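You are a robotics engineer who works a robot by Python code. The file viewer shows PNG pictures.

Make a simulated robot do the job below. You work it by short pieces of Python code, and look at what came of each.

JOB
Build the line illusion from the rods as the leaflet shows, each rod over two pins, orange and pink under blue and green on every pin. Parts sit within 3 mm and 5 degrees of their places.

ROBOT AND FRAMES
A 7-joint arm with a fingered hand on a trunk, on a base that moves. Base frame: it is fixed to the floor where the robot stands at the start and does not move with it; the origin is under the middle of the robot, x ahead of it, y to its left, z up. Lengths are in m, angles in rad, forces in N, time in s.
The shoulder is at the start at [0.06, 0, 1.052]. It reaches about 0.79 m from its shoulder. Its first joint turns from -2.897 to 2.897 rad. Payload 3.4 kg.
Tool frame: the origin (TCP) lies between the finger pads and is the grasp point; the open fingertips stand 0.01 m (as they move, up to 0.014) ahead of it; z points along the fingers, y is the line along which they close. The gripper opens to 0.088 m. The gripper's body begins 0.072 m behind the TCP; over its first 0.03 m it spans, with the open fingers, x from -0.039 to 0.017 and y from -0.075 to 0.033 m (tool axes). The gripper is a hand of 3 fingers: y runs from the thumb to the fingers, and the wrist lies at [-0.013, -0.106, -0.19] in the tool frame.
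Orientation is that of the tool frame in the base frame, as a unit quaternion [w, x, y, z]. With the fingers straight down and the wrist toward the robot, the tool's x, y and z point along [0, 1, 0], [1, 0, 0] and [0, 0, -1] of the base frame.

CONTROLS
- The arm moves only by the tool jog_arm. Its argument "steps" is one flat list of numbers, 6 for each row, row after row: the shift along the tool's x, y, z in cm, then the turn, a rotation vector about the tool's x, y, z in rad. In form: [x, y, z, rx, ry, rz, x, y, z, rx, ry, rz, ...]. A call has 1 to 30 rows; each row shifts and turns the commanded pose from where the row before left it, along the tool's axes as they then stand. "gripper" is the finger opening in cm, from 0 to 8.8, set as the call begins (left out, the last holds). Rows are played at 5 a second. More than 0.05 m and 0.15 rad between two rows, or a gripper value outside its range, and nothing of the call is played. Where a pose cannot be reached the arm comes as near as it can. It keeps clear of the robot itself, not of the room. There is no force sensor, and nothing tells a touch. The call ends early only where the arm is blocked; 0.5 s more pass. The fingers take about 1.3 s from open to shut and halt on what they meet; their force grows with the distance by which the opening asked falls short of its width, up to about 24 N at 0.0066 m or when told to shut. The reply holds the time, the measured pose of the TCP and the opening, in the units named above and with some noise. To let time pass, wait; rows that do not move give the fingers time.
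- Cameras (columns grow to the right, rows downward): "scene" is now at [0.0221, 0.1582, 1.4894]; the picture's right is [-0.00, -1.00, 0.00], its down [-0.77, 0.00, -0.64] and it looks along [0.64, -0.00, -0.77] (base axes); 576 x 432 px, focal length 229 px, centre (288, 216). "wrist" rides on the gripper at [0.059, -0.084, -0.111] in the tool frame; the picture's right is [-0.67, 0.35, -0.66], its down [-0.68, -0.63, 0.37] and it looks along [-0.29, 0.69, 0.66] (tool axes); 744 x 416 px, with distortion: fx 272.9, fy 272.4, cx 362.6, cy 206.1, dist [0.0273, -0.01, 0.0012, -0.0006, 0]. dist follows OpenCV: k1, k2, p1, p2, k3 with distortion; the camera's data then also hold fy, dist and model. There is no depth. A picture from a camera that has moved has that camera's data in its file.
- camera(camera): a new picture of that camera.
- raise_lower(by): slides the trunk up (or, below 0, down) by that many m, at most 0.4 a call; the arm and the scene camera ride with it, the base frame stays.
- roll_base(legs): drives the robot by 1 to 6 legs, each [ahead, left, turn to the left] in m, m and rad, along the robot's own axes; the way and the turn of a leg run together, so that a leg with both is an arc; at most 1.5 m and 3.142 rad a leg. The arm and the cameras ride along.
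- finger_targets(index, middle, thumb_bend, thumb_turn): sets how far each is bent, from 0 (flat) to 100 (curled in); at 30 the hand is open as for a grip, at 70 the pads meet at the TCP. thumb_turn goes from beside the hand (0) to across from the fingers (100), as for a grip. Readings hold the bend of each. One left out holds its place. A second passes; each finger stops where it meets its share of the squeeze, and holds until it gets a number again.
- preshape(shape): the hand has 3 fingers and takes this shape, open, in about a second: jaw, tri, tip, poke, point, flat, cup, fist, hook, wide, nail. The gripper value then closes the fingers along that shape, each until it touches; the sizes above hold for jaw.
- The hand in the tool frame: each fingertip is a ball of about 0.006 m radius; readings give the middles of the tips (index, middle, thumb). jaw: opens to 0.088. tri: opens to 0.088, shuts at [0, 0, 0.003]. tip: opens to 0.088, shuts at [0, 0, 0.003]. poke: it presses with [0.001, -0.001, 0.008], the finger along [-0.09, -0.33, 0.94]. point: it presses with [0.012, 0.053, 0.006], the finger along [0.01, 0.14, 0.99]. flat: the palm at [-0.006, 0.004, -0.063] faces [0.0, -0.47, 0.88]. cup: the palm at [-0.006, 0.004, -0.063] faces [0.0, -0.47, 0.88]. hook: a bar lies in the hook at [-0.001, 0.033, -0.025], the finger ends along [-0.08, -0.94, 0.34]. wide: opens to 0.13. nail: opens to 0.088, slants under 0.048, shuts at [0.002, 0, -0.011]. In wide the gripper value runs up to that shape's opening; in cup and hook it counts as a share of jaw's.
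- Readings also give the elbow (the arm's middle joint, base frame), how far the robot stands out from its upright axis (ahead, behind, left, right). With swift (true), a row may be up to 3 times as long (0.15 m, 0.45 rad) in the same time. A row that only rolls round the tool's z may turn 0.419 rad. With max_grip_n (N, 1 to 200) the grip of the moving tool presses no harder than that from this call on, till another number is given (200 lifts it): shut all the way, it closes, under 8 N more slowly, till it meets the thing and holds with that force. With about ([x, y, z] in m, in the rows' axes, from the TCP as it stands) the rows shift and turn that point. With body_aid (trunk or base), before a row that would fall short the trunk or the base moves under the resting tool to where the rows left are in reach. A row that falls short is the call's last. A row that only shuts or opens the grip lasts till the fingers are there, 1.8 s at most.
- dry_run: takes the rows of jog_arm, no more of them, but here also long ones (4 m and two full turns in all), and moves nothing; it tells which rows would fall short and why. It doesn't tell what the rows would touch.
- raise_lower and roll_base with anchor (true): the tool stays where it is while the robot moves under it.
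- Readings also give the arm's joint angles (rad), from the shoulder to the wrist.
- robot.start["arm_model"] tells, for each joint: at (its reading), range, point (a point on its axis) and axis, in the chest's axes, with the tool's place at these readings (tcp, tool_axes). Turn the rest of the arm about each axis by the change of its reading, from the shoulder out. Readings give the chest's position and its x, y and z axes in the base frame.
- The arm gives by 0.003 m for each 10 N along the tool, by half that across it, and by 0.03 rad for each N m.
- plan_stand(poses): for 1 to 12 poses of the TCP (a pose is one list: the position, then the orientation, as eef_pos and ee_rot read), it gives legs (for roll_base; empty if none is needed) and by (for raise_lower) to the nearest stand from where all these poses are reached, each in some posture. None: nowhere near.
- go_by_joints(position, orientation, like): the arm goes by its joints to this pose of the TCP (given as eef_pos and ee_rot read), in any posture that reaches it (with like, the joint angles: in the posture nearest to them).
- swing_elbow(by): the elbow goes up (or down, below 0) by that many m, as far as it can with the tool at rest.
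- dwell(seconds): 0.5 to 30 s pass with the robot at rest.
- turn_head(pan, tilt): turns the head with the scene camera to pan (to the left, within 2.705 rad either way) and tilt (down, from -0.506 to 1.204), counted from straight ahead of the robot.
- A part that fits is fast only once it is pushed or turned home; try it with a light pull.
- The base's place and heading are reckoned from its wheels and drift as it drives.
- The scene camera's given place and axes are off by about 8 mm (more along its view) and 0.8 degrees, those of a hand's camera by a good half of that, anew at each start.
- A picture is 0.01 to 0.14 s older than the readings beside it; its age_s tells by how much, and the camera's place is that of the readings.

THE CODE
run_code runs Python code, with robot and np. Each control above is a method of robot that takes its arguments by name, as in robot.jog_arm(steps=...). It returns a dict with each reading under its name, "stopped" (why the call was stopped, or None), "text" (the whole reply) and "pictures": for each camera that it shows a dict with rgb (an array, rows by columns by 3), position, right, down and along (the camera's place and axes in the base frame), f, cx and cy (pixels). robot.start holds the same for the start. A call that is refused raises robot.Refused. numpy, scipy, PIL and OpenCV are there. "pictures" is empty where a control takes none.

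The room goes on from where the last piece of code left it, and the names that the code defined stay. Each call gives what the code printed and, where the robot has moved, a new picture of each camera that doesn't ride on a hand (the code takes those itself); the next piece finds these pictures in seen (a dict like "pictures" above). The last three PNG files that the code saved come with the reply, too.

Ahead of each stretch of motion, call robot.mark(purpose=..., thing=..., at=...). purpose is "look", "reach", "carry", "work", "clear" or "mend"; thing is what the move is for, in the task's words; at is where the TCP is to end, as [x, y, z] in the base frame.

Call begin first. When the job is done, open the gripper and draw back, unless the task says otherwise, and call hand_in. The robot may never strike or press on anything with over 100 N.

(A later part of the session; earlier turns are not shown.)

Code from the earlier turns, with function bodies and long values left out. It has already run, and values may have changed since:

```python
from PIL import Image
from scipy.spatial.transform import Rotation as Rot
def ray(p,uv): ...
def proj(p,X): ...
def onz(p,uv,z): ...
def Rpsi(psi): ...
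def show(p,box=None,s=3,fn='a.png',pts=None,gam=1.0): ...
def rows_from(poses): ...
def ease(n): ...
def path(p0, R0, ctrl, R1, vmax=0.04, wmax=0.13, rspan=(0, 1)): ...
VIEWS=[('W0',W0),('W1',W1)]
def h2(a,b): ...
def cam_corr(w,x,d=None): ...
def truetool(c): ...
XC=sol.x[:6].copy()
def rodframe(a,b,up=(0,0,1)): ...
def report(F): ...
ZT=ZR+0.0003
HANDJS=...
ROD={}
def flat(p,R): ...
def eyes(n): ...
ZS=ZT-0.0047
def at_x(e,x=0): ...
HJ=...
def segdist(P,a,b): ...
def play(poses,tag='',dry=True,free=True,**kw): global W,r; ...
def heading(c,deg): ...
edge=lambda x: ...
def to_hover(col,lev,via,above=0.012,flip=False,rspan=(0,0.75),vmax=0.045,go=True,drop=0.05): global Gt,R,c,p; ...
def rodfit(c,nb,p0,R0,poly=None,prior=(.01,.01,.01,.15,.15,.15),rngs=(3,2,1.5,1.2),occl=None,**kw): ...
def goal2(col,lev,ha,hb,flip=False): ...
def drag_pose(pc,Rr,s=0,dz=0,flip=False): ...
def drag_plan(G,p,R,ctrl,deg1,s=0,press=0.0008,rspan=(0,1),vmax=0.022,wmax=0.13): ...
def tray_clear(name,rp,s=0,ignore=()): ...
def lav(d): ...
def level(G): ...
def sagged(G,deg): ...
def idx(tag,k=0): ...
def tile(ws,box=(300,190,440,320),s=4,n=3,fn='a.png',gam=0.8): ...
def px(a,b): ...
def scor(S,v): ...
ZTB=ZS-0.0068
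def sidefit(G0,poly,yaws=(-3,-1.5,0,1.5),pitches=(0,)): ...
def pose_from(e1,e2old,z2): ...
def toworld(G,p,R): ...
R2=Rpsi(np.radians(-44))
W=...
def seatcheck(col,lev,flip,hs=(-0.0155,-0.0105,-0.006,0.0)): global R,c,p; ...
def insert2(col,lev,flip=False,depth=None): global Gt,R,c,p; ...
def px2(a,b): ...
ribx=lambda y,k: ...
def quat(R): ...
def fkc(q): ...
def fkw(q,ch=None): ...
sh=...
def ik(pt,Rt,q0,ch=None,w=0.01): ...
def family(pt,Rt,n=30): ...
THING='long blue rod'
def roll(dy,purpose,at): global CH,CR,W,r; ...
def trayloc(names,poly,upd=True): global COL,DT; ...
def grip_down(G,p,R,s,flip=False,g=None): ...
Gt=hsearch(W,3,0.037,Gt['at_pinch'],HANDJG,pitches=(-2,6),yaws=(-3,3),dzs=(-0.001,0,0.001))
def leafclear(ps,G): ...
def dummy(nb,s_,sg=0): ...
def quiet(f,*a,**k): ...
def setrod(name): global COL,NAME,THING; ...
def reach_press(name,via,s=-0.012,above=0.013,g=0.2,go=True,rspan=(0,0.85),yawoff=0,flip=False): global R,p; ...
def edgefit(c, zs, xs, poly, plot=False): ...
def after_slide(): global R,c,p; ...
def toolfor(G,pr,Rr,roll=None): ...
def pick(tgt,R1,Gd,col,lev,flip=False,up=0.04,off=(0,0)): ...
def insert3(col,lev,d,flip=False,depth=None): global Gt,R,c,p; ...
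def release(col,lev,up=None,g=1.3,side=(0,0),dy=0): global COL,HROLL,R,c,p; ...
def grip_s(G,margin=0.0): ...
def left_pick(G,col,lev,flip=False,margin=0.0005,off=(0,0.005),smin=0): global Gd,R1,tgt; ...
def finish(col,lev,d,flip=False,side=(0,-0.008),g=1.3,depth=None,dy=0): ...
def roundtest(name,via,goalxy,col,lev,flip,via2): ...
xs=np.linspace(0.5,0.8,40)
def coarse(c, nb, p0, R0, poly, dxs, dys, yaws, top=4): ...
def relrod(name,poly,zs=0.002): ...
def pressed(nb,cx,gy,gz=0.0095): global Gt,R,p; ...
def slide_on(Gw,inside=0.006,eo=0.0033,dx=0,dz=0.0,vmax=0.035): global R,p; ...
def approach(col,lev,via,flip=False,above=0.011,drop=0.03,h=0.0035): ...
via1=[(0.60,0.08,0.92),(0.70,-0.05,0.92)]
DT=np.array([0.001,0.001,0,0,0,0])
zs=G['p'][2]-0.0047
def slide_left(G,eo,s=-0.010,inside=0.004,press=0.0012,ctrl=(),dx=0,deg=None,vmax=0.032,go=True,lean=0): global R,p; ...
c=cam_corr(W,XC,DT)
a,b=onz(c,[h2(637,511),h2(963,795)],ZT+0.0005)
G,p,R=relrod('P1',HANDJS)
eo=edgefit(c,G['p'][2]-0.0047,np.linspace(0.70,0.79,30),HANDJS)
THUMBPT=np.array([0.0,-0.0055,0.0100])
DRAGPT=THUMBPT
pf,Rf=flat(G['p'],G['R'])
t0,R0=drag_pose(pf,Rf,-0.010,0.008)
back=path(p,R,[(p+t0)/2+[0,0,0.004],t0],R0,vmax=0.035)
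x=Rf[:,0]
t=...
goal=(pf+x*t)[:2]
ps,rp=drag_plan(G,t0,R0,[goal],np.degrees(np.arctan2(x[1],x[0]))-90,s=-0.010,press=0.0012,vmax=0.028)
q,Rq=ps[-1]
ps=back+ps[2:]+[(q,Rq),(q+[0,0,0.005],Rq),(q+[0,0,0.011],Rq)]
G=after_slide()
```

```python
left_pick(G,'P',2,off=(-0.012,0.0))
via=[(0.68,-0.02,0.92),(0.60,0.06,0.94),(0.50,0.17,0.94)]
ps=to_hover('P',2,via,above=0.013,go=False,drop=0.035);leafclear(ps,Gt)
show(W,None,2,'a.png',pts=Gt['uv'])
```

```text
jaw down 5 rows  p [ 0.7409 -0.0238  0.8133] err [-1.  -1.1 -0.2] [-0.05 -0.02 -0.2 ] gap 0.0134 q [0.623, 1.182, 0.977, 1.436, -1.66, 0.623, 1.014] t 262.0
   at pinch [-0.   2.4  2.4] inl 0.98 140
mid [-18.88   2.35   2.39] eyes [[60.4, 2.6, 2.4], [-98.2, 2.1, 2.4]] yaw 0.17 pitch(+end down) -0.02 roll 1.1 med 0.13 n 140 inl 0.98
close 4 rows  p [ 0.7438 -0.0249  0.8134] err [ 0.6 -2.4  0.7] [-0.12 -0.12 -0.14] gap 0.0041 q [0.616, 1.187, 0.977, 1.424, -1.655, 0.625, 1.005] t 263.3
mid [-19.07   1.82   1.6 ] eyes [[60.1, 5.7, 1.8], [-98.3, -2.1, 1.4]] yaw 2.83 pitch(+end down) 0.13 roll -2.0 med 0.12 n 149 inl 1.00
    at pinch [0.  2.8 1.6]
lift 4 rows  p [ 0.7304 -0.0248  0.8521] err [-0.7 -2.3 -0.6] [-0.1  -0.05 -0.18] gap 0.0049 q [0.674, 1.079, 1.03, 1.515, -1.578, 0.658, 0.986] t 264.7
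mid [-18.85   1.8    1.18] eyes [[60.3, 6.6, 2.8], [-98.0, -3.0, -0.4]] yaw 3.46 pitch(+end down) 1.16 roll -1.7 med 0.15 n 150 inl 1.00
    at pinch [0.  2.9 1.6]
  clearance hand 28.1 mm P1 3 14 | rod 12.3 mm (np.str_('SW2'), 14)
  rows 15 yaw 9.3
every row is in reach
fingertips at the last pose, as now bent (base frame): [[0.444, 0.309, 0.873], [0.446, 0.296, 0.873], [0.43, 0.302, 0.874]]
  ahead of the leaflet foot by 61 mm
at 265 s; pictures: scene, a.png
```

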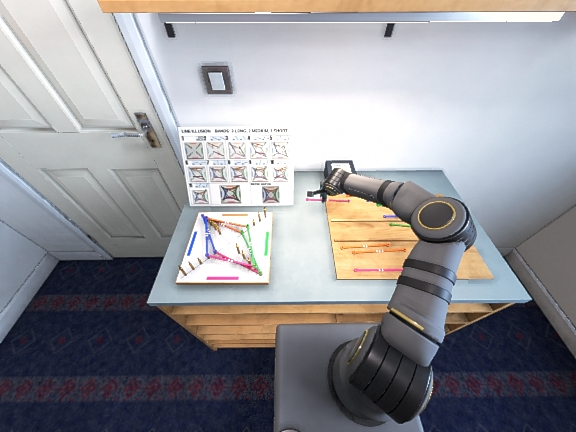

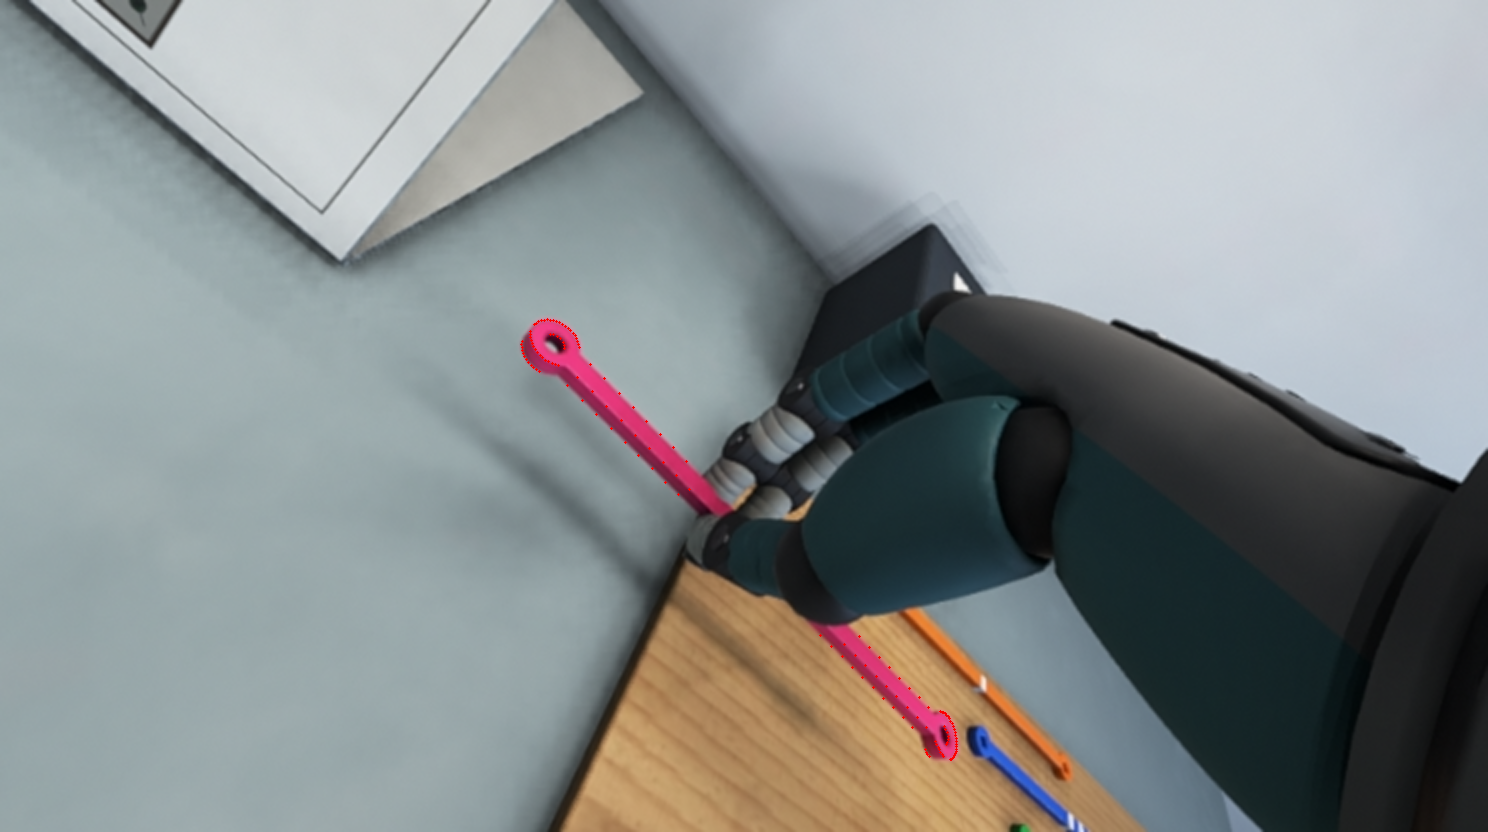

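```python
d=approach('P',2,via,above=0.013,drop=0.035)
```

```text
clearance hand 28.1 mm P1 3 14 | rod 12.3 mm (np.str_('SW2'), 14)
  rows 15 yaw 9.3
P2 hover 15 rows  p [0.4357 0.3054 0.8751] err [-1.1  1.2 -0.5] [-0.    0.15  0.04] gap 0.0029 q [-0.208, 0.908, 1.077, 1.782, -1.641, 1.166, 1.939] t 268.3
mid [-18.93   1.52   2.49] eyes [[60.2, 4.8, -2.0], [-98.0, -1.8, 7.0]] yaw 2.39 pitch(+end down) -3.25 roll -2.4 med 0.14 n 149 inl 0.93
    at pinch [-0.   2.3  1.4]
  board d [ 2.4 -0.4  0.3 -1.9 -0.3 -4.4] n 280 med 0.15 inl 0.95
  eye-pin (along, across, underside over tip) +end [-0.3  2.9 16.9]  -end [0.  0.8 4.6]
P2 near 4 rows  p [0.4388 0.3052 0.8672] err [-1.2 -0.1  0.4] [-0.11 -0.06 -0.34] gap 0.0034 q [-0.267, 0.962, 1.058, 1.702, -1.628, 1.251, 1.876] t 269.8
mid [-19.02   1.26   2.37] eyes [[60.1, 5.6, -1.6], [-98.1, -3.1, 6.4]] yaw 3.13 pitch(+end down) -2.90 roll -3.8 med 0.17 n 150 inl 0.89
    at pinch [-0.   2.3  1.4]
  board d [ 2.2  0.6  0.6 -1.7  0.3 -4.4] n 271 med 0.14 inl 0.93
  eye-pin (along, across, underside over tip) +end [-0.2 -1.4  4.1]  -end [-0.4  0.4  5.5]
at 270 s; pictures: scene, a.png
```

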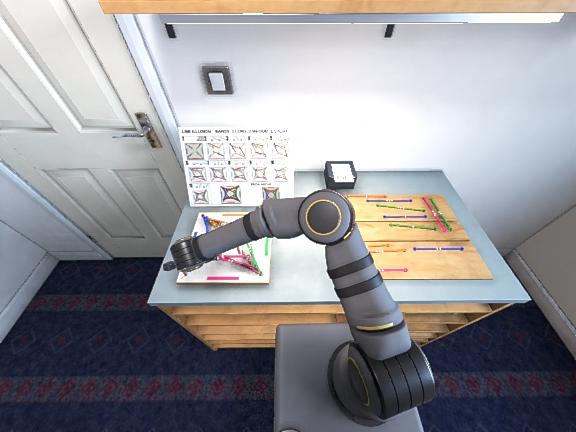

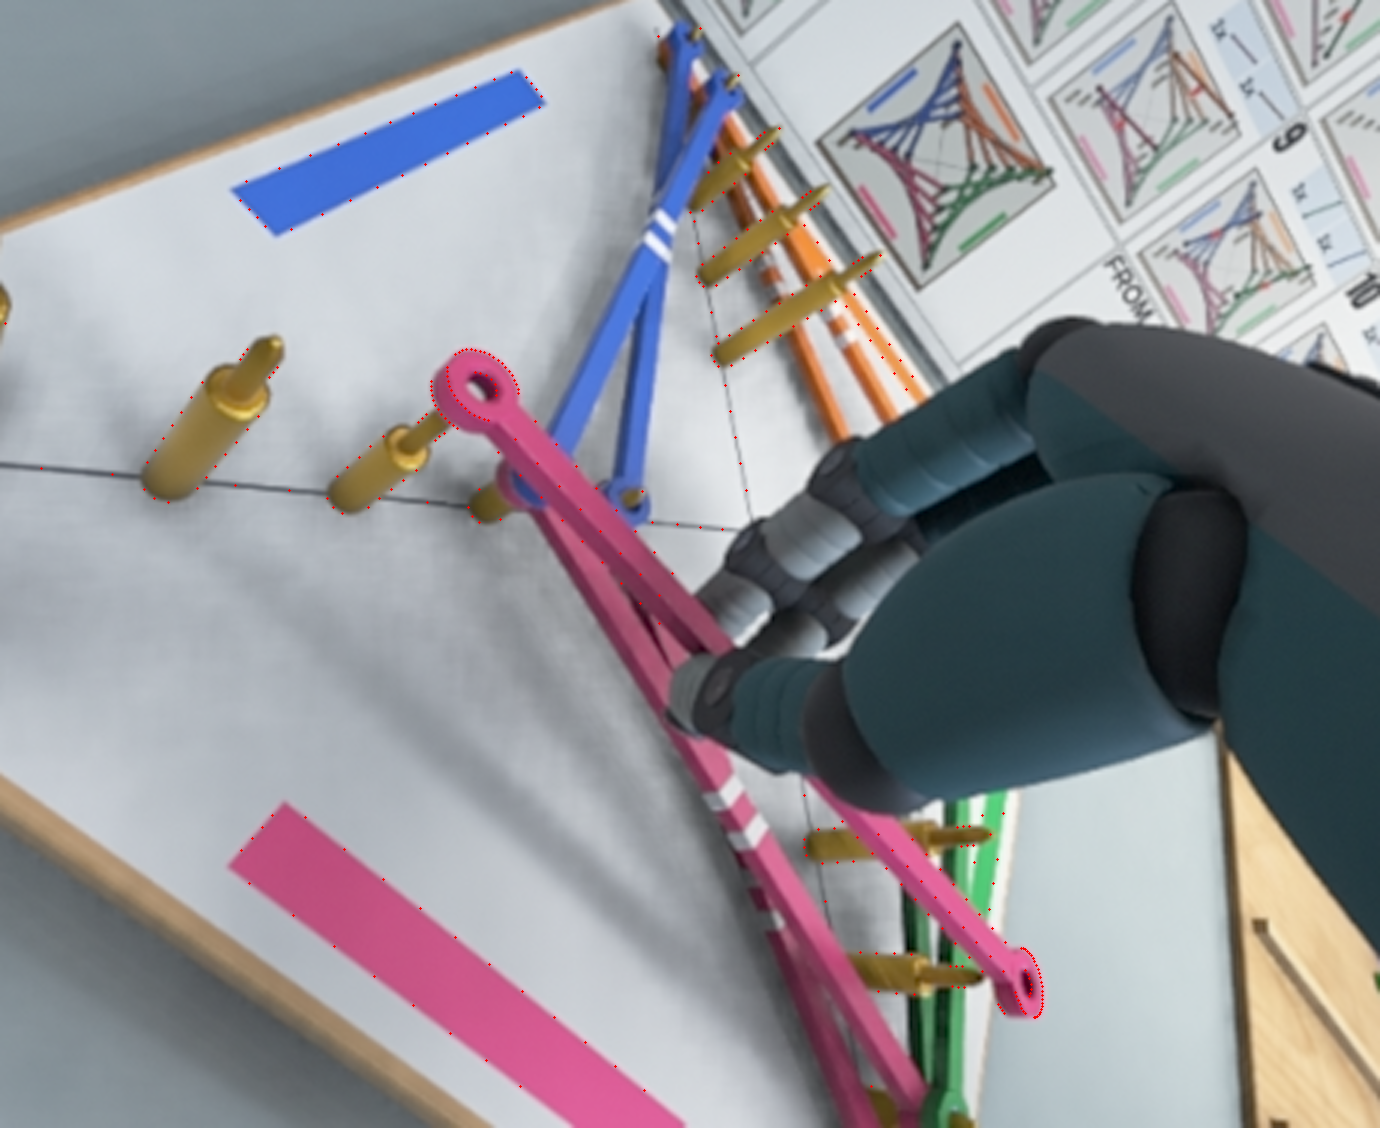

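```python
d,G=finish('P',2,d,side=(0.004,-0.008))
```

```text
P2 insert 6 rows  p [0.4374 0.306  0.8507] err [-2.7  0.7 -2.1] [ 0.25  0.25 -0.34] gap 0.0043 q [-0.274, 0.984, 1.033, 1.712, -1.66, 1.216, 1.902] t 271.6
  board d [ 2.6  0.5  1.4 -1.6 -1.4 -3.8] n 250 med 0.15 inl 0.92
   inl 0.96 n 123
  eye-pin (along, across, underside over tip) +end [ 0.5  0.8 -9.7]  -end [  0.3   0.  -11.8]
  clearance hand 27.4 mm P1 0 0 
release 4 rows  p [0.4417 0.2968 0.8924] err [-0.2 -0.6 -1.5] [ 0.07  0.19 -0.22] gap 0.0121 q [-0.204, 0.881, 1.101, 1.742, -1.567, 1.23, 1.827] t 274.0
  board d [ 1.9  1.2  1.6 -2.9  0.2 -5.5] n 270 med 0.13 inl 0.92
  placed P 2 eye errors mm [[0.1, 0.4, 0.9], [-0.1, 0.2, 1.1]] n 170 inl 0.94
at 274 s; pictures: scene, a.png, b.png
```

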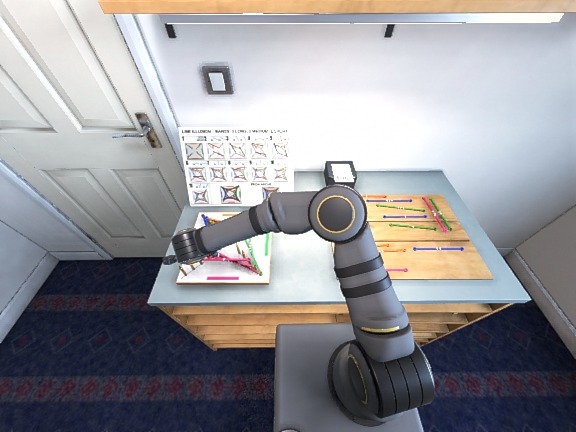

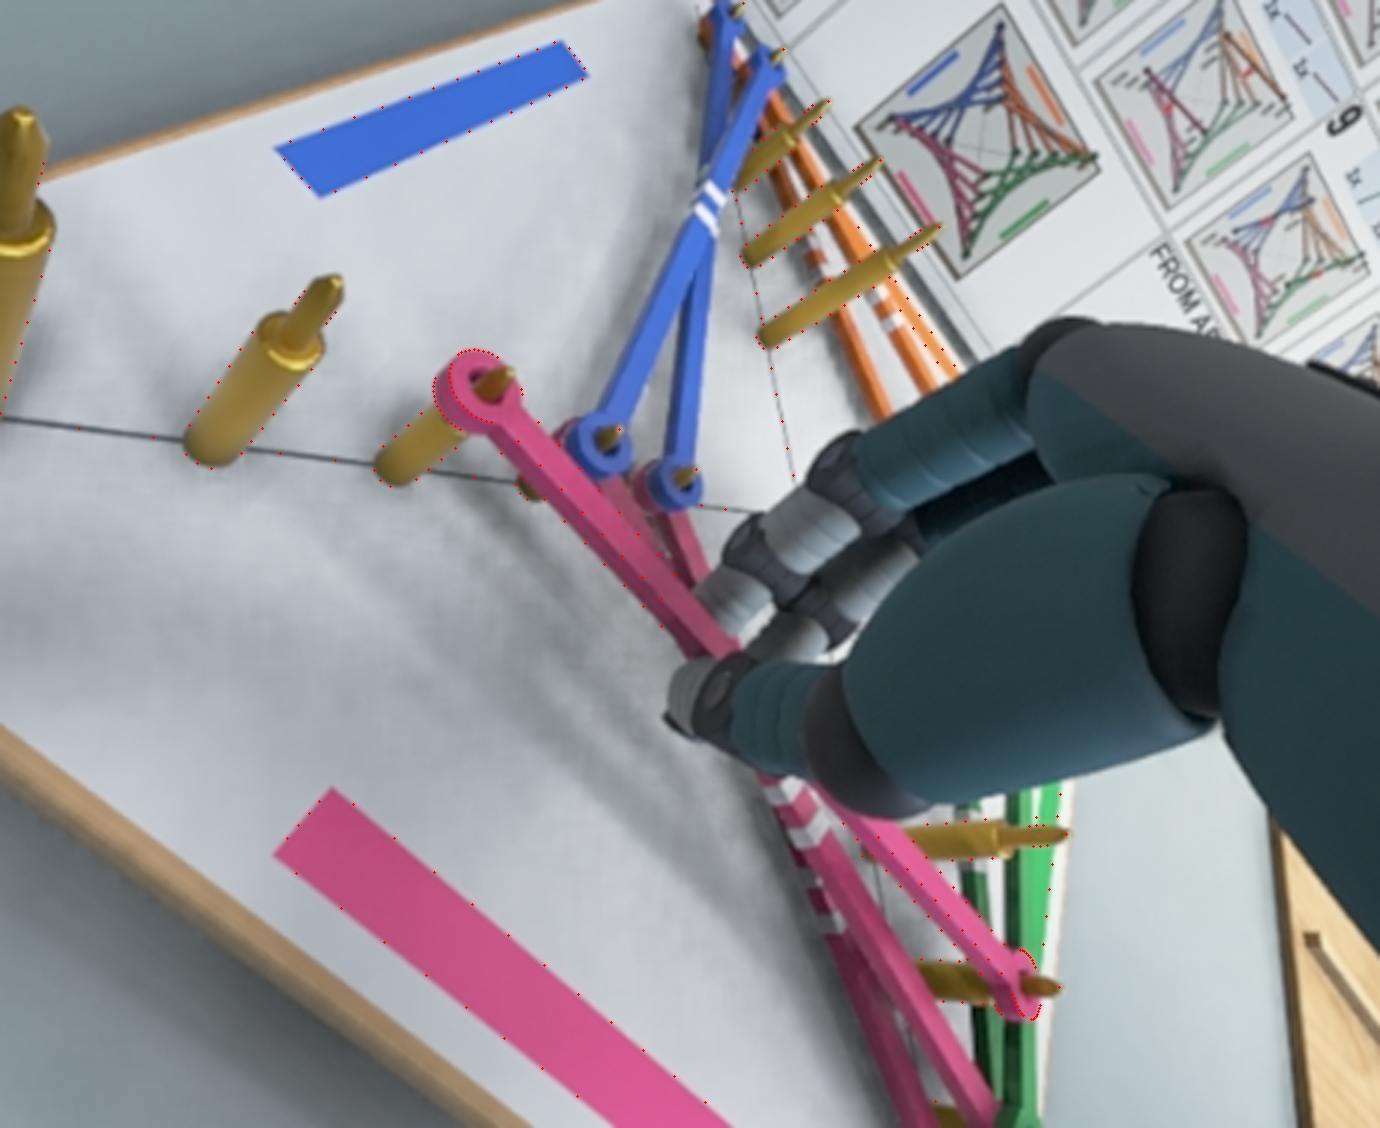

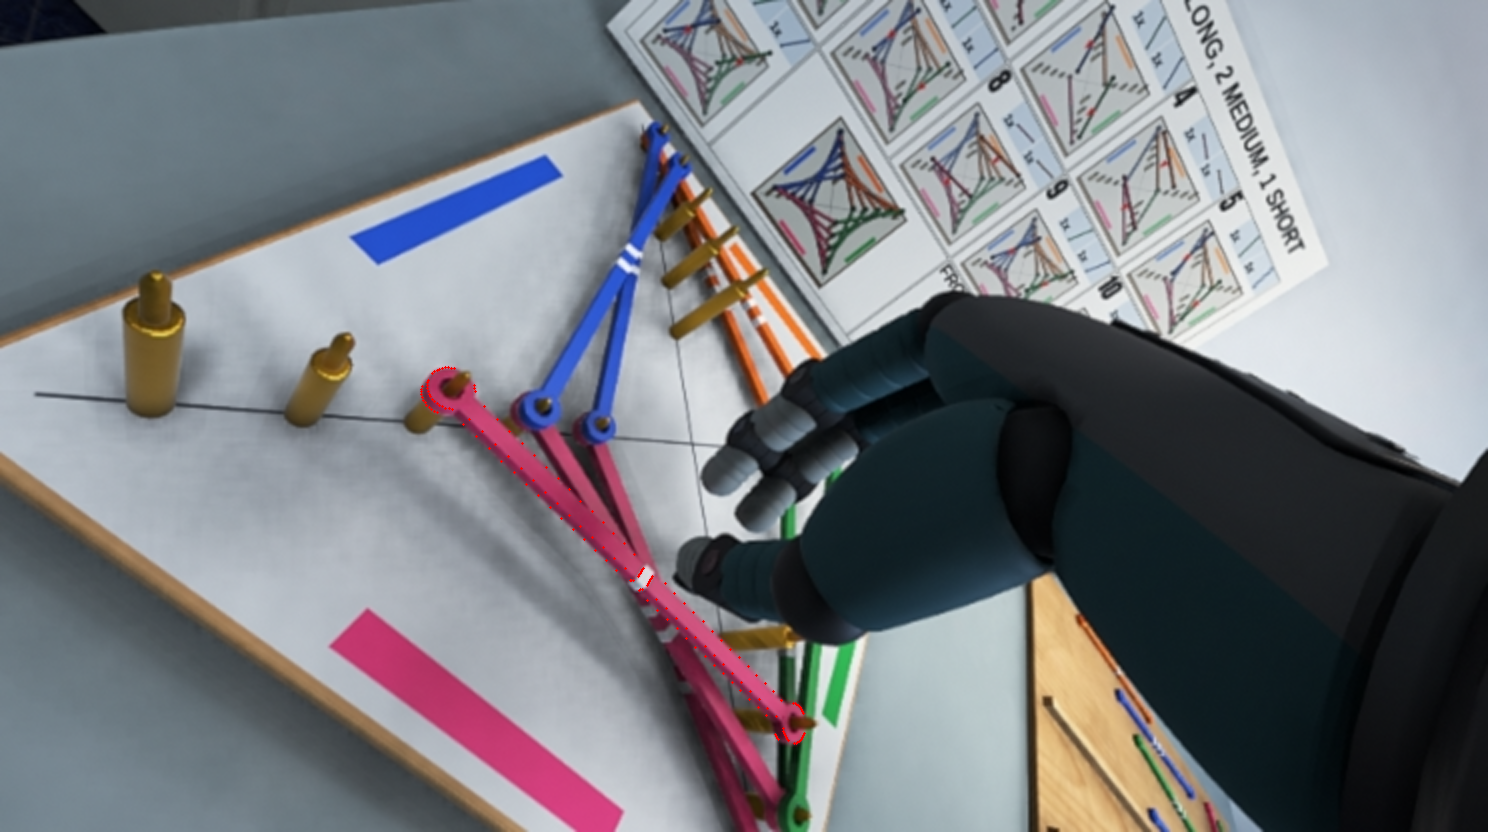

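```python
i1=[i for i,(t,w) in enumerate(VIEWS) if t=='P1 hover'][-1];c1=cam_corr(VIEWS[i1][1],XC,DT)
i2=[i for i,(t,w) in enumerate(VIEWS) if t=='O2a hover'][-1];c2=cam_corr(VIEWS[i2][1],XC,np.array([0.0001,0.0013,0,0,0,0]))
print('box foot',onz(c1,[h2(567,150),h2(780,366)],ZTB+0.001),onz(c2,[h2(671,146),h2(828,337)],ZTB+0.001))
def tri(cs,uvs):
    A=np.zeros((3,3));b=np.zeros(3)
    for c_,uv in zip(cs,uvs):
        v=ray(c_,[uv])[0];M=np.eye(3)-np.outer(v,v);A+=M;b+=M@c_['position']
    return np.linalg.solve(A,b)
print('label corners',tri([c1,c2],[h2(698,58),h2(799,72)]),tri([c1,c2],[h2(885,284),h2(934,254)]))
print('box top right',tri([c1,c2],[h2(925,285),h2(962,263)]))
print('tray far edge',onz(c1,[h2(463,143),h2(672,342),h2(1150,812)],ZS+0.0007))
print(eyes('O1'),eyes('B3a'))
```

```text
box foot [[ 0.8526 -0.0444  0.8004]
 [ 0.8673 -0.1608  0.8004]] [[ 0.8533 -0.0437  0.8004]
 [ 0.866  -0.1593  0.8004]]
label corners [ 0.818  -0.0686  0.8745] [ 0.8282 -0.1441  0.8748]
box top right [ 0.8563 -0.1588  0.8738]
tray far edge [[ 0.8083 -0.0345  0.8069]
 [ 0.8181 -0.1184  0.8069]
 [ 0.8525 -0.4811  0.8069]]
[[ 0.8094 -0.131   0.8109]
 [ 0.8222 -0.2891  0.8109]] [[ 0.7893 -0.2137  0.8109]
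 [ 0.8102 -0.3897  0.8109]]
at 274 s; pictures: none, as the robot has not moved
```

```python
LB=np.array([[0.818,-0.0686,0.8745],[0.8282,-0.1441,0.8748]])
sel=[i for i,(t,w) in enumerate(VIEWS) if t in('P2a hover','B2a hover','O2a hover','P1 hover','P2a slide','G2a slide')]
print(sel,[VIEWS[i][0] for i in sel]);T=[]
for i in sel:
    c_=cam_corr(VIEWS[i][1],XC);uv=proj(c_,LB);m=uv.mean(0);x0=int(np.clip(m[0]-80,0,744-160));y0=int(np.clip(m[1]-80,0,416-160));print(i,x0,y0,uv.round(1).tolist())
    T.append(show(VIEWS[i][1],(x0,y0,x0+160,y0+160),3,None,pts=uv))
while len(T)%3: T.append(T[0]*0)
Image.fromarray(np.vstack([np.hstack(T[i:i+3]) for i in range(0,len(T),3)])).save('a.png')
```

```text
[74, 84, 85, 89, 93, 104, 113] ['O2a hover', 'P2a hover', 'P2a slide', 'P1 hover', 'B2a hover', 'G2a slide', 'P1 hover']
74 351 0 [[397.9, 33.6], [464.7, 124.7]]
84 343 0 [[401.6, -61.8], [445.8, 2.1]]
85 404 0 [[467.3, 31.5], [502.2, 81.4]]
89 477 97 [[549.0, 168.7], [565.6, 187.1]]
93 344 0 [[394.8, -7.8], [454.3, 75.0]]
104 423 44 [[483.4, 94.9], [524.4, 153.5]]
113 315 3 [[348.0, 26.4], [442.6, 139.7]]
at 274 s; pictures: a.png
```

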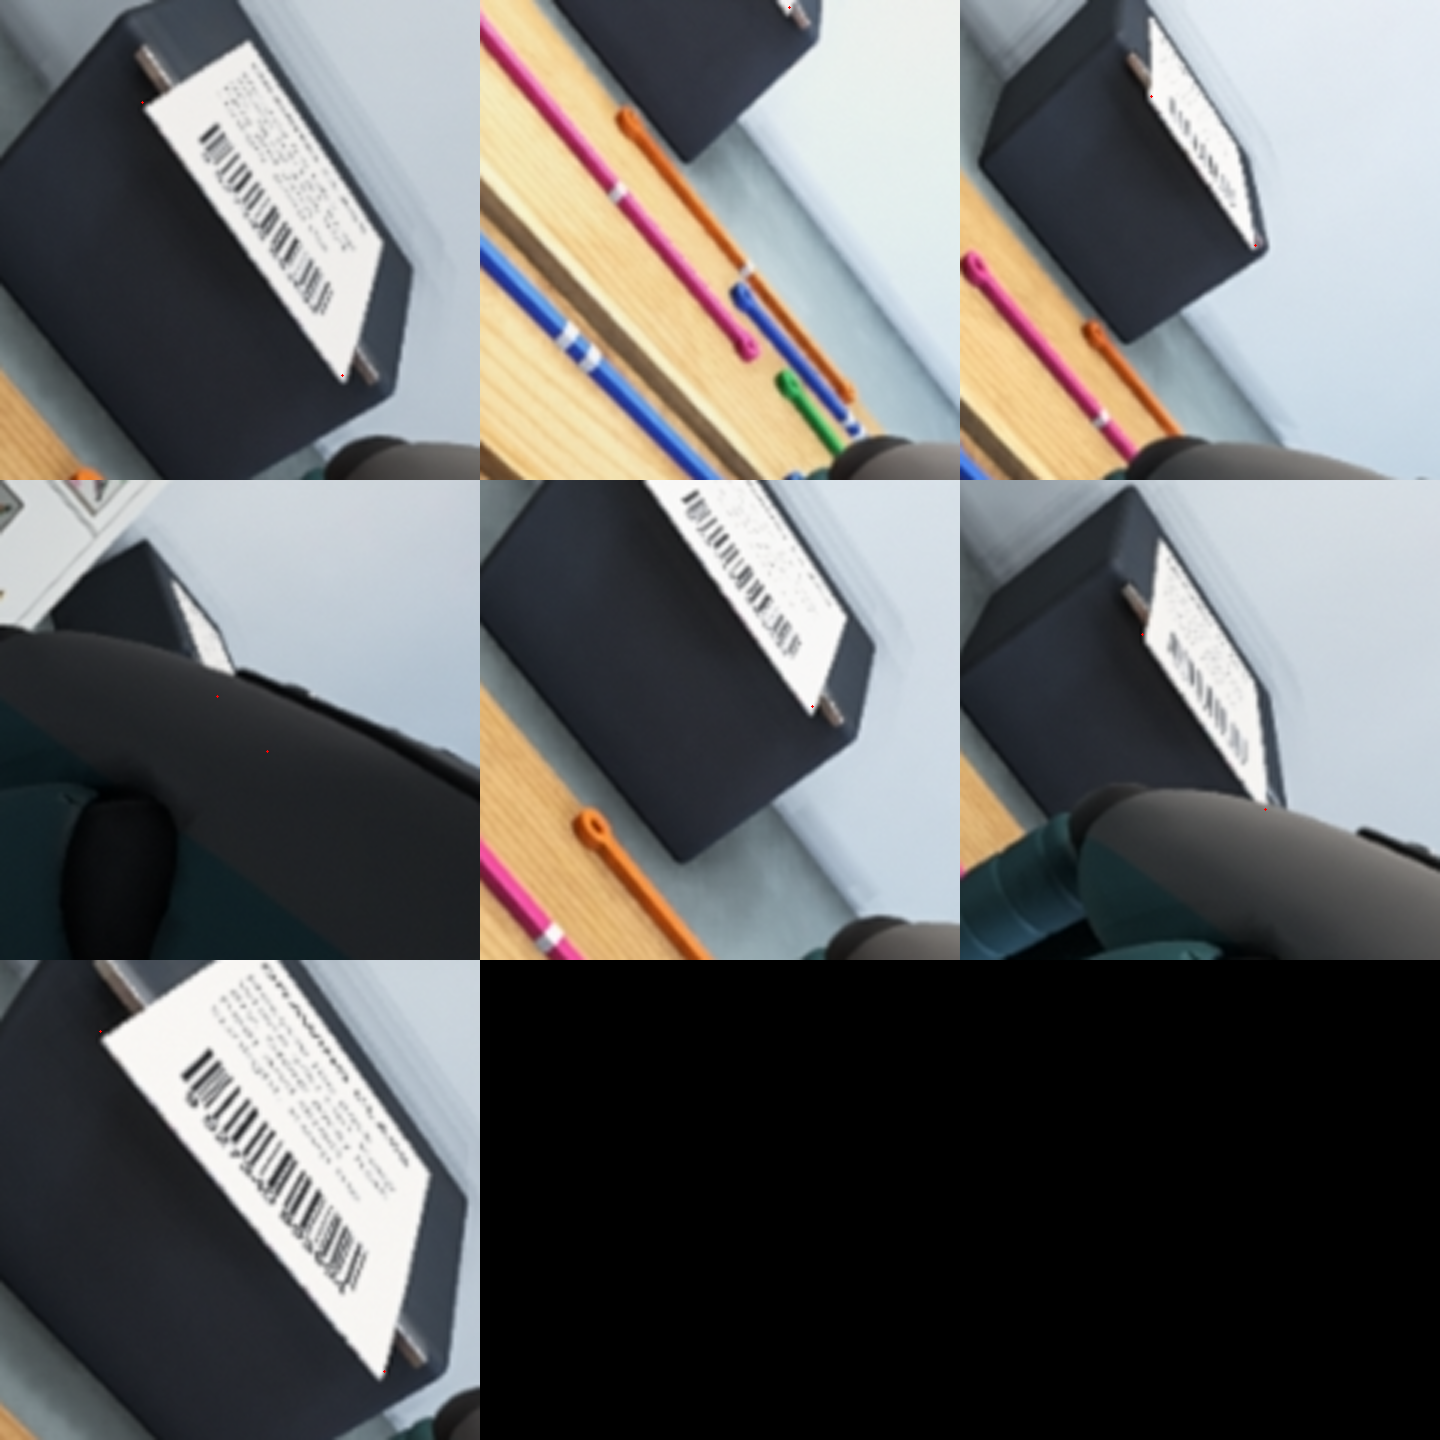

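```python
YOFF=0;LEAN=0
def drag_pose(pc,Rr,s=0,dz=0,flip=False):
    x=Rr[:,0]*(-1 if flip else 1);R=Rpsi(np.arctan2(x[1],x[0])-np.pi/2+np.radians(YOFF))@Rot.from_rotvec([np.radians(LEAN),0,0]).as_matrix()
    return pc+s*x-R@DRAGPT+[0,0,dz],R
def labelclear(ps):
    Q=np.r_[np.linspace(LB[0],LB[1],30),np.linspace(LB[1],LB[1]+[0.04,0.005,0],10),np.linspace([0.853,-0.044,0.87],[0.866,-0.16,0.87],30),np.linspace([0.853,-0.044,0.83],[0.866,-0.16,0.83],30)];m=9
    for (q,Rq),(q2,_) in zip(ps[:-1],ps[1:]):
        for t in np.linspace(0,1,5):
            X=(Q-(q*(1-t)+q2*t))@Rq
            for a,b,rad in HJ: m=min(m,(segdist(X,np.array(a),np.array(b))-rad-0.003).min())
    print('  hand clear of box and label by %.1f mm'%(m*1000));return m
def spline_path(P,vmax=0.026):
    from scipy.interpolate import CubicSpline
    P=np.array(P);L=np.r_[0,np.cumsum(np.linalg.norm(np.diff(P,axis=0),axis=1))];cs=CubicSpline(L,P,bc_type='natural')
    n=int(np.ceil(L[-1]/vmax))
    while np.diff(ease(n)).max()*L[-1]>vmax: n+=1
    return cs(ease(n)*L[-1])
YOFF=-18;LEAN=-3;setrod('O1')
pc,Rr=ROD['O1'];sp=-0.055
def o1path(pc,Rr,eo=0.0035):
    gx=0.762;P=[pc[:2],[pc[0]-0.006,pc[1]+0.04],[0.800,-0.135],[0.785,-0.108],[0.769,-0.08],[gx,edge(gx)+eo-0.007]]
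    rp=[(np.r_[q,pc[2]],Rr) for q in spline_path(P,0.022)];return rp,[drag_pose(a,b,sp,-0.0012) for a,b in rp]
rp,ps=o1path(pc,Rr);tray_clear('O1',rp,sp);labelclear(ps);print(len(ps))
via1=[(0.48,0.22,0.93),(0.62,-0.05,0.94),(0.76,-0.27,0.92)]
p1=reach_press('O1',via1,s=sp,above=0.012,go=False);labelclear(p1)
t3,R3=toolfor(dummy(1,0.024),*goal2('O',2,-0.01,-0.01))
print(robot.dry_run(steps=rows_from(p1[::3]+[p1[-1]]+ps[::2]+[(np.array([0.74,-0.02,0.86]),Rpsi(0.1)),(np.array([0.62,0.1,0.93]),Rpsi(0.1)),(t3+[0,0,0.05],R3),(t3,R3)]))['text'])
```

```text
rod clear 3.5 mm of B3a | press point 17.2 mm from B3a
  hand clear of box and label by 7.7 mm
11
  clearance hand 21.0 mm SE4 0 2 
21 every row is in reach
fingertips at the last pose, as now bent (base frame): [[0.838, -0.265, 0.829], [0.834, -0.28, 0.829], [0.812, -0.265, 0.829]]
  hand clear of box and label by 78.2 mm
every row is in reach
fingertips at the last pose, as now bent (base frame): [[0.611, 0.333, 0.85], [0.612, 0.317, 0.85], [0.586, 0.324, 0.85]]
at 274 s; pictures: scene
```

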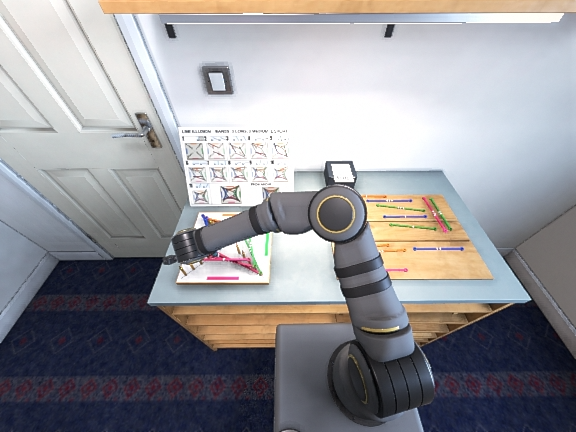

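```python
G=reach_press('O1',via1,s=sp,above=0.012)
trayloc(['B3a'],HANDJS,upd=False)
c=cam_corr(W,XC,DT)
show(W,None,2,'a.png',pts=np.r_[G['uv'],proj(c,LB)])
```

```text
clearance hand 21.0 mm SE4 0 2 
O1 hover 20 rows  p [ 0.8237 -0.2684  0.8326] err [-0.3 -1.4 -0.5] [-0.16  0.02 -0.28] gap 0.0013 q [0.618, 1.499, 1.086, 0.487, -1.246, 0.78, 0.236] t 278.4
   O1 off map [0.2 1.  0.1] n 120 inl 0.96
mid [ 815.96 -209.08  810.99] eyes [[809.0, -130.1, 810.9], [823.0, -288.1, 811.0]] yaw 95.07 pitch(+end down) -0.03 roll -2.2 med 0.13 n 120 inl 0.96
   B3a [[0.5, 1.4, 0.7], [-0.7, 1.2, 0.7]] 202 0.93
at 278 s; pictures: scene, a.png
```

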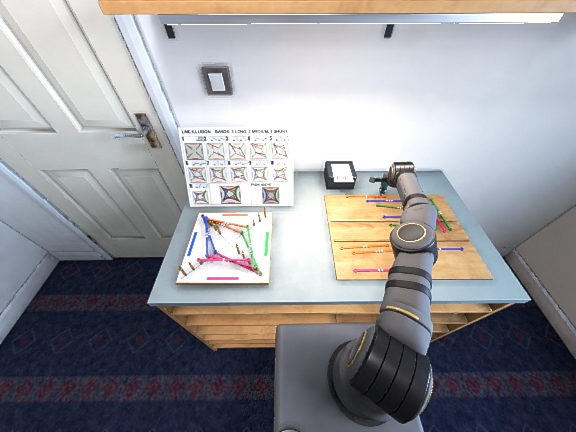

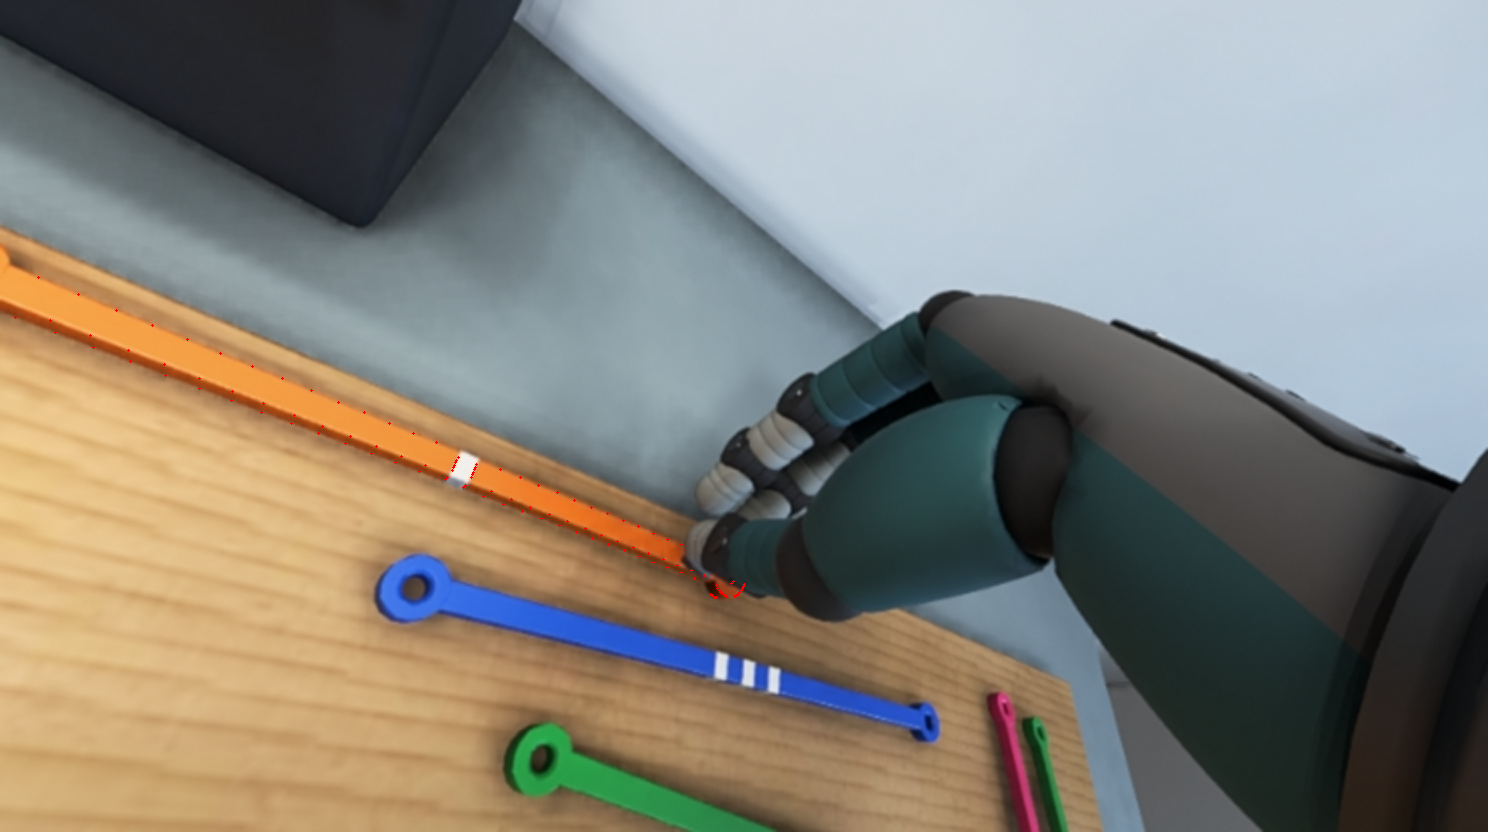

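```python
p,R=truetool(cam_corr(W,XC,DT));pf,Rf=flat(G['p'],G['R']);pf[2]=G['p'][2]
rp,PSO=o1path(pf,Rf);tray_clear('O1',rp,sp);labelclear(PSO)
t0,R0=PSO[0];k=5
print([q.round(4).tolist() for q,_ in rp])
robot.mark(purpose='work',thing=THING,at=list(map(float,PSO[-1][0])))
play([(p,R),(t0+[0,0,0.005],R0),(t0+[0,0,0.001],R0),(t0,R0)]+PSO[:k+1],'O1 slide a',free=False)
def pressed_at(pw,Rw,nb):
    global Gt,p,R,c
    c=cam_corr(W,XC,DT);p,R=truetool(c);best=None
    for sc,q,Rq in coarse(c,nb,pw,Rw,HANDJS,np.arange(-0.06,0.0061,0.0015),np.arange(-0.006,0.0061,0.0012),np.arange(-6,6.1,1)):
        F=rodfit(c,nb,q,Rq,HANDJS,prior=(.01,.01,.001,.01,.002,.15),rngs=(4,3,2,1.3))
        if best is None or F['inl']*F['n']>best['inl']*best['n']+3: best=F
    report(best);print('   behind plan',((best['p']-pw)@Rw*1000).round(1),'under the thumb',(at_x((best['eyes']-p)@R)*1000).round(1));return best
Gw=pressed_at(*rp[k],1);show(W,None,2,'a.png',pts=np.r_[Gw['uv'],proj(c,LB)])
```

```text
rod clear 4.1 mm of B3a | press point 17.9 mm from B3a
  hand clear of box and label by 7.2 mm
[[0.816, -0.2091, 0.811], [0.815, -0.2014, 0.811], [0.813, -0.187, 0.811], [0.8093, -0.1659, 0.811], [0.8038, -0.1451, 0.811], [0.7954, -0.1255, 0.811], [0.7844, -0.107, 0.811], [0.773, -0.0887, 0.811], [0.7656, -0.0689, 0.811], [0.763, -0.0544, 0.811], [0.762, -0.0467, 0.811]]
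O1 slide a 9 rows  p [ 0.8057 -0.1817  0.8237] err [ 0.5 -0.3  3.7] [ 0.14 -0.01  0.1 ] gap 0.0025 q [0.684, 1.299, 0.93, 1.047, -1.524, 0.644, 0.859] t 280.7
mid [ 799.03 -176.56  813.95] eyes [[792.1, -97.6, 815.9], [806.0, -255.5, 812.0]] yaw 95.01 pitch(+end down) 1.39 roll -3.4 med 0.42 n 183 inl 0.33
   behind plan [-51.2   0.9   3. ] under the thumb [ 0.  -8.1  9.4]
at 281 s; pictures: scene, a.png
```

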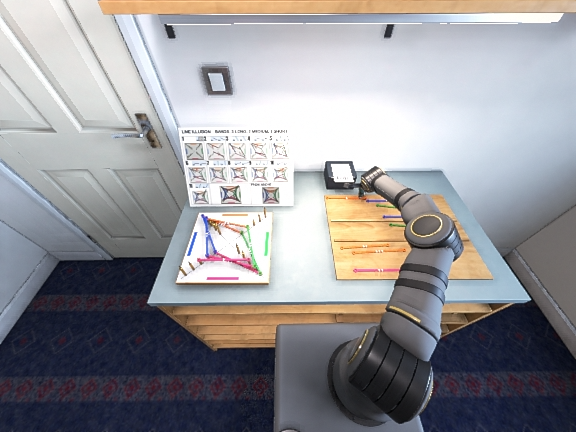

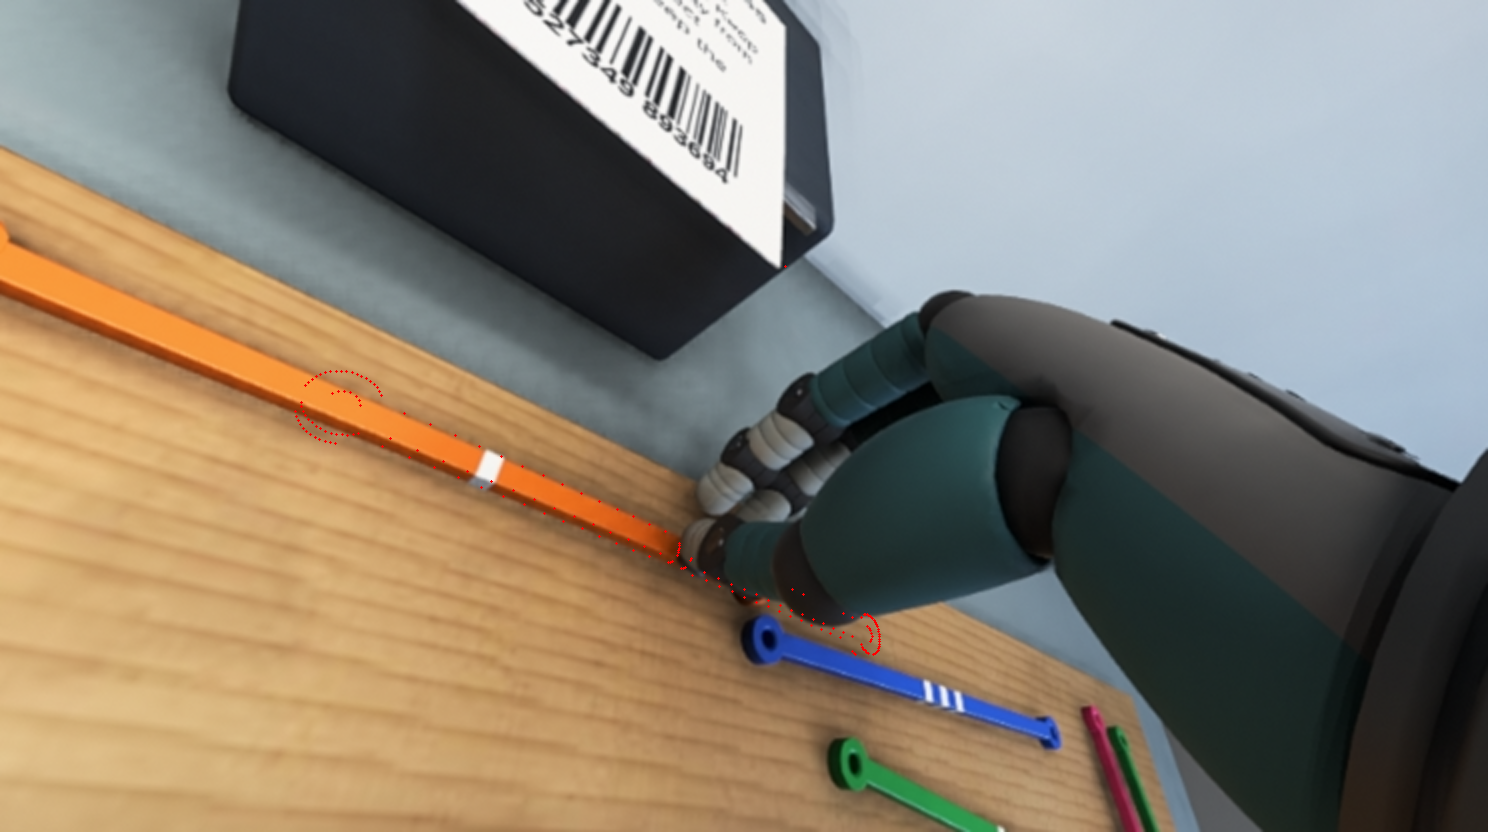

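```python
def pressed_at(pw,Rw,nb):
    global Gt,p,R,c
    c=cam_corr(W,XC,DT);p,R=truetool(c);best=None
    for dxs in(np.arange(-0.009,0.0061,0.0015),np.arange(-0.06,0.0061,0.0015)):
        for sc,q,Rq in coarse(c,nb,pw,Rw,HANDJS,dxs,np.arange(-0.006,0.0061,0.0012),np.arange(-6,6.1,1),top=6):
            F=rodfit(c,nb,q,Rq,HANDJS,prior=(.01,.01,.001,.01,.002,.15),rngs=(4,3,2,1.3))
            if best is None or F['inl']>best['inl']: best=F
        if best['inl']>0.8: break
    report(best);print('   behind plan',((best['p']-pw)@Rw*1000).round(1),'under the thumb',(at_x((best['eyes']-p)@R)*1000).round(1));return best
Gw=pressed_at(*rp[k],1)
assert Gw['inl']>0.8
sh=(rp[k][0]-Gw['p'])*[0,1,0];print(sh)
ps=[PSO[k]]+[(q+[0,0,0.0008]+sh*(i+1)/5,Rq) for i,(q,Rq) in enumerate(PSO[k+1:])]
q,Rq=ps[-1];ps+=[(q,Rq),(q+[0,0.0,0.005],Rq)]
R2=Rpsi(np.radians(-6));ps+=[(q+[-0.001,0.004,0.011],Rot.from_matrix([Rq,R2]).mean().as_matrix()),(q+[-0.003,0.018,0.014],R2)]
labelclear(ps)
play(ps,'O1 slide b');ROD[NAME]=(np.r_[rp[-1][0][:2],ZT],rp[-1][1]);G=after_slide()
show(W,None,2,'a.png',pts=np.r_[G['uv'],proj(c,np.c_[xs,edge(xs)+G['eo'],np.full(40,G['p'][2]-0.0047)])])
```

```text
mid [ 799.03 -176.56  813.95] eyes [[792.1, -97.6, 815.9], [806.0, -255.5, 812.0]] yaw 95.01 pitch(+end down) 1.39 roll -3.4 med 0.42 n 183 inl 0.33
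   behind plan [-51.2   0.9   3. ] under the thumb [ 0.  -8.1  9.4]
Traceback (most recent call last):
  File "code170", line 11, in <module>
    assert Gw['inl']>0.8
           ^^^^^^^^^^^^^
AssertionError
at 281 s; pictures: none, as the robot has not moved
```

```python
pw,Rw=rp[k]
F=rodfit(c,1,pw,Rw,HANDJS,prior=(.01,.01,.001,.01,.002,.15),rngs=(6,4,2,1.3));report(F)
a=onz(c,[h2(488,465)],0.8115)[0];b=onz(c,[h2(20,258),h2(660,536)],0.8115);print(a,b,np.degrees(np.arctan2(*(b[0]-b[1])[1::-1])))
pw2,Rw2=rodframe(a+(b[0]-b[1]),a-(b[0]-b[1]))
F2=rodfit(c,1,pw2,Rw2,HANDJS,prior=(.01,.01,.001,.01,.002,.15),rngs=(5,3,2,1.3));report(F2)
show(W,None,2,'a.png',pts=np.r_[F['uv'],F2['uv']])
```

```text
mid [ 796.66 -125.49  810.64] eyes [[790.2, -46.5, 809.8], [803.1, -204.5, 811.5]] yaw 94.65 pitch(+end down) -0.59 roll -1.9 med 0.08 n 120 inl 0.81
[ 0.7964 -0.1248  0.8115] [[ 0.7915 -0.0539  0.8115]
 [ 0.801  -0.1697  0.8115]] 94.7047633012111
mid [ 796.59 -125.47  810.76] eyes [[790.1, -46.4, 810.1], [803.1, -204.5, 811.5]] yaw 94.69 pitch(+end down) -0.50 roll -2.0 med 0.09 n 119 inl 0.81
at 281 s; pictures: a.png
```

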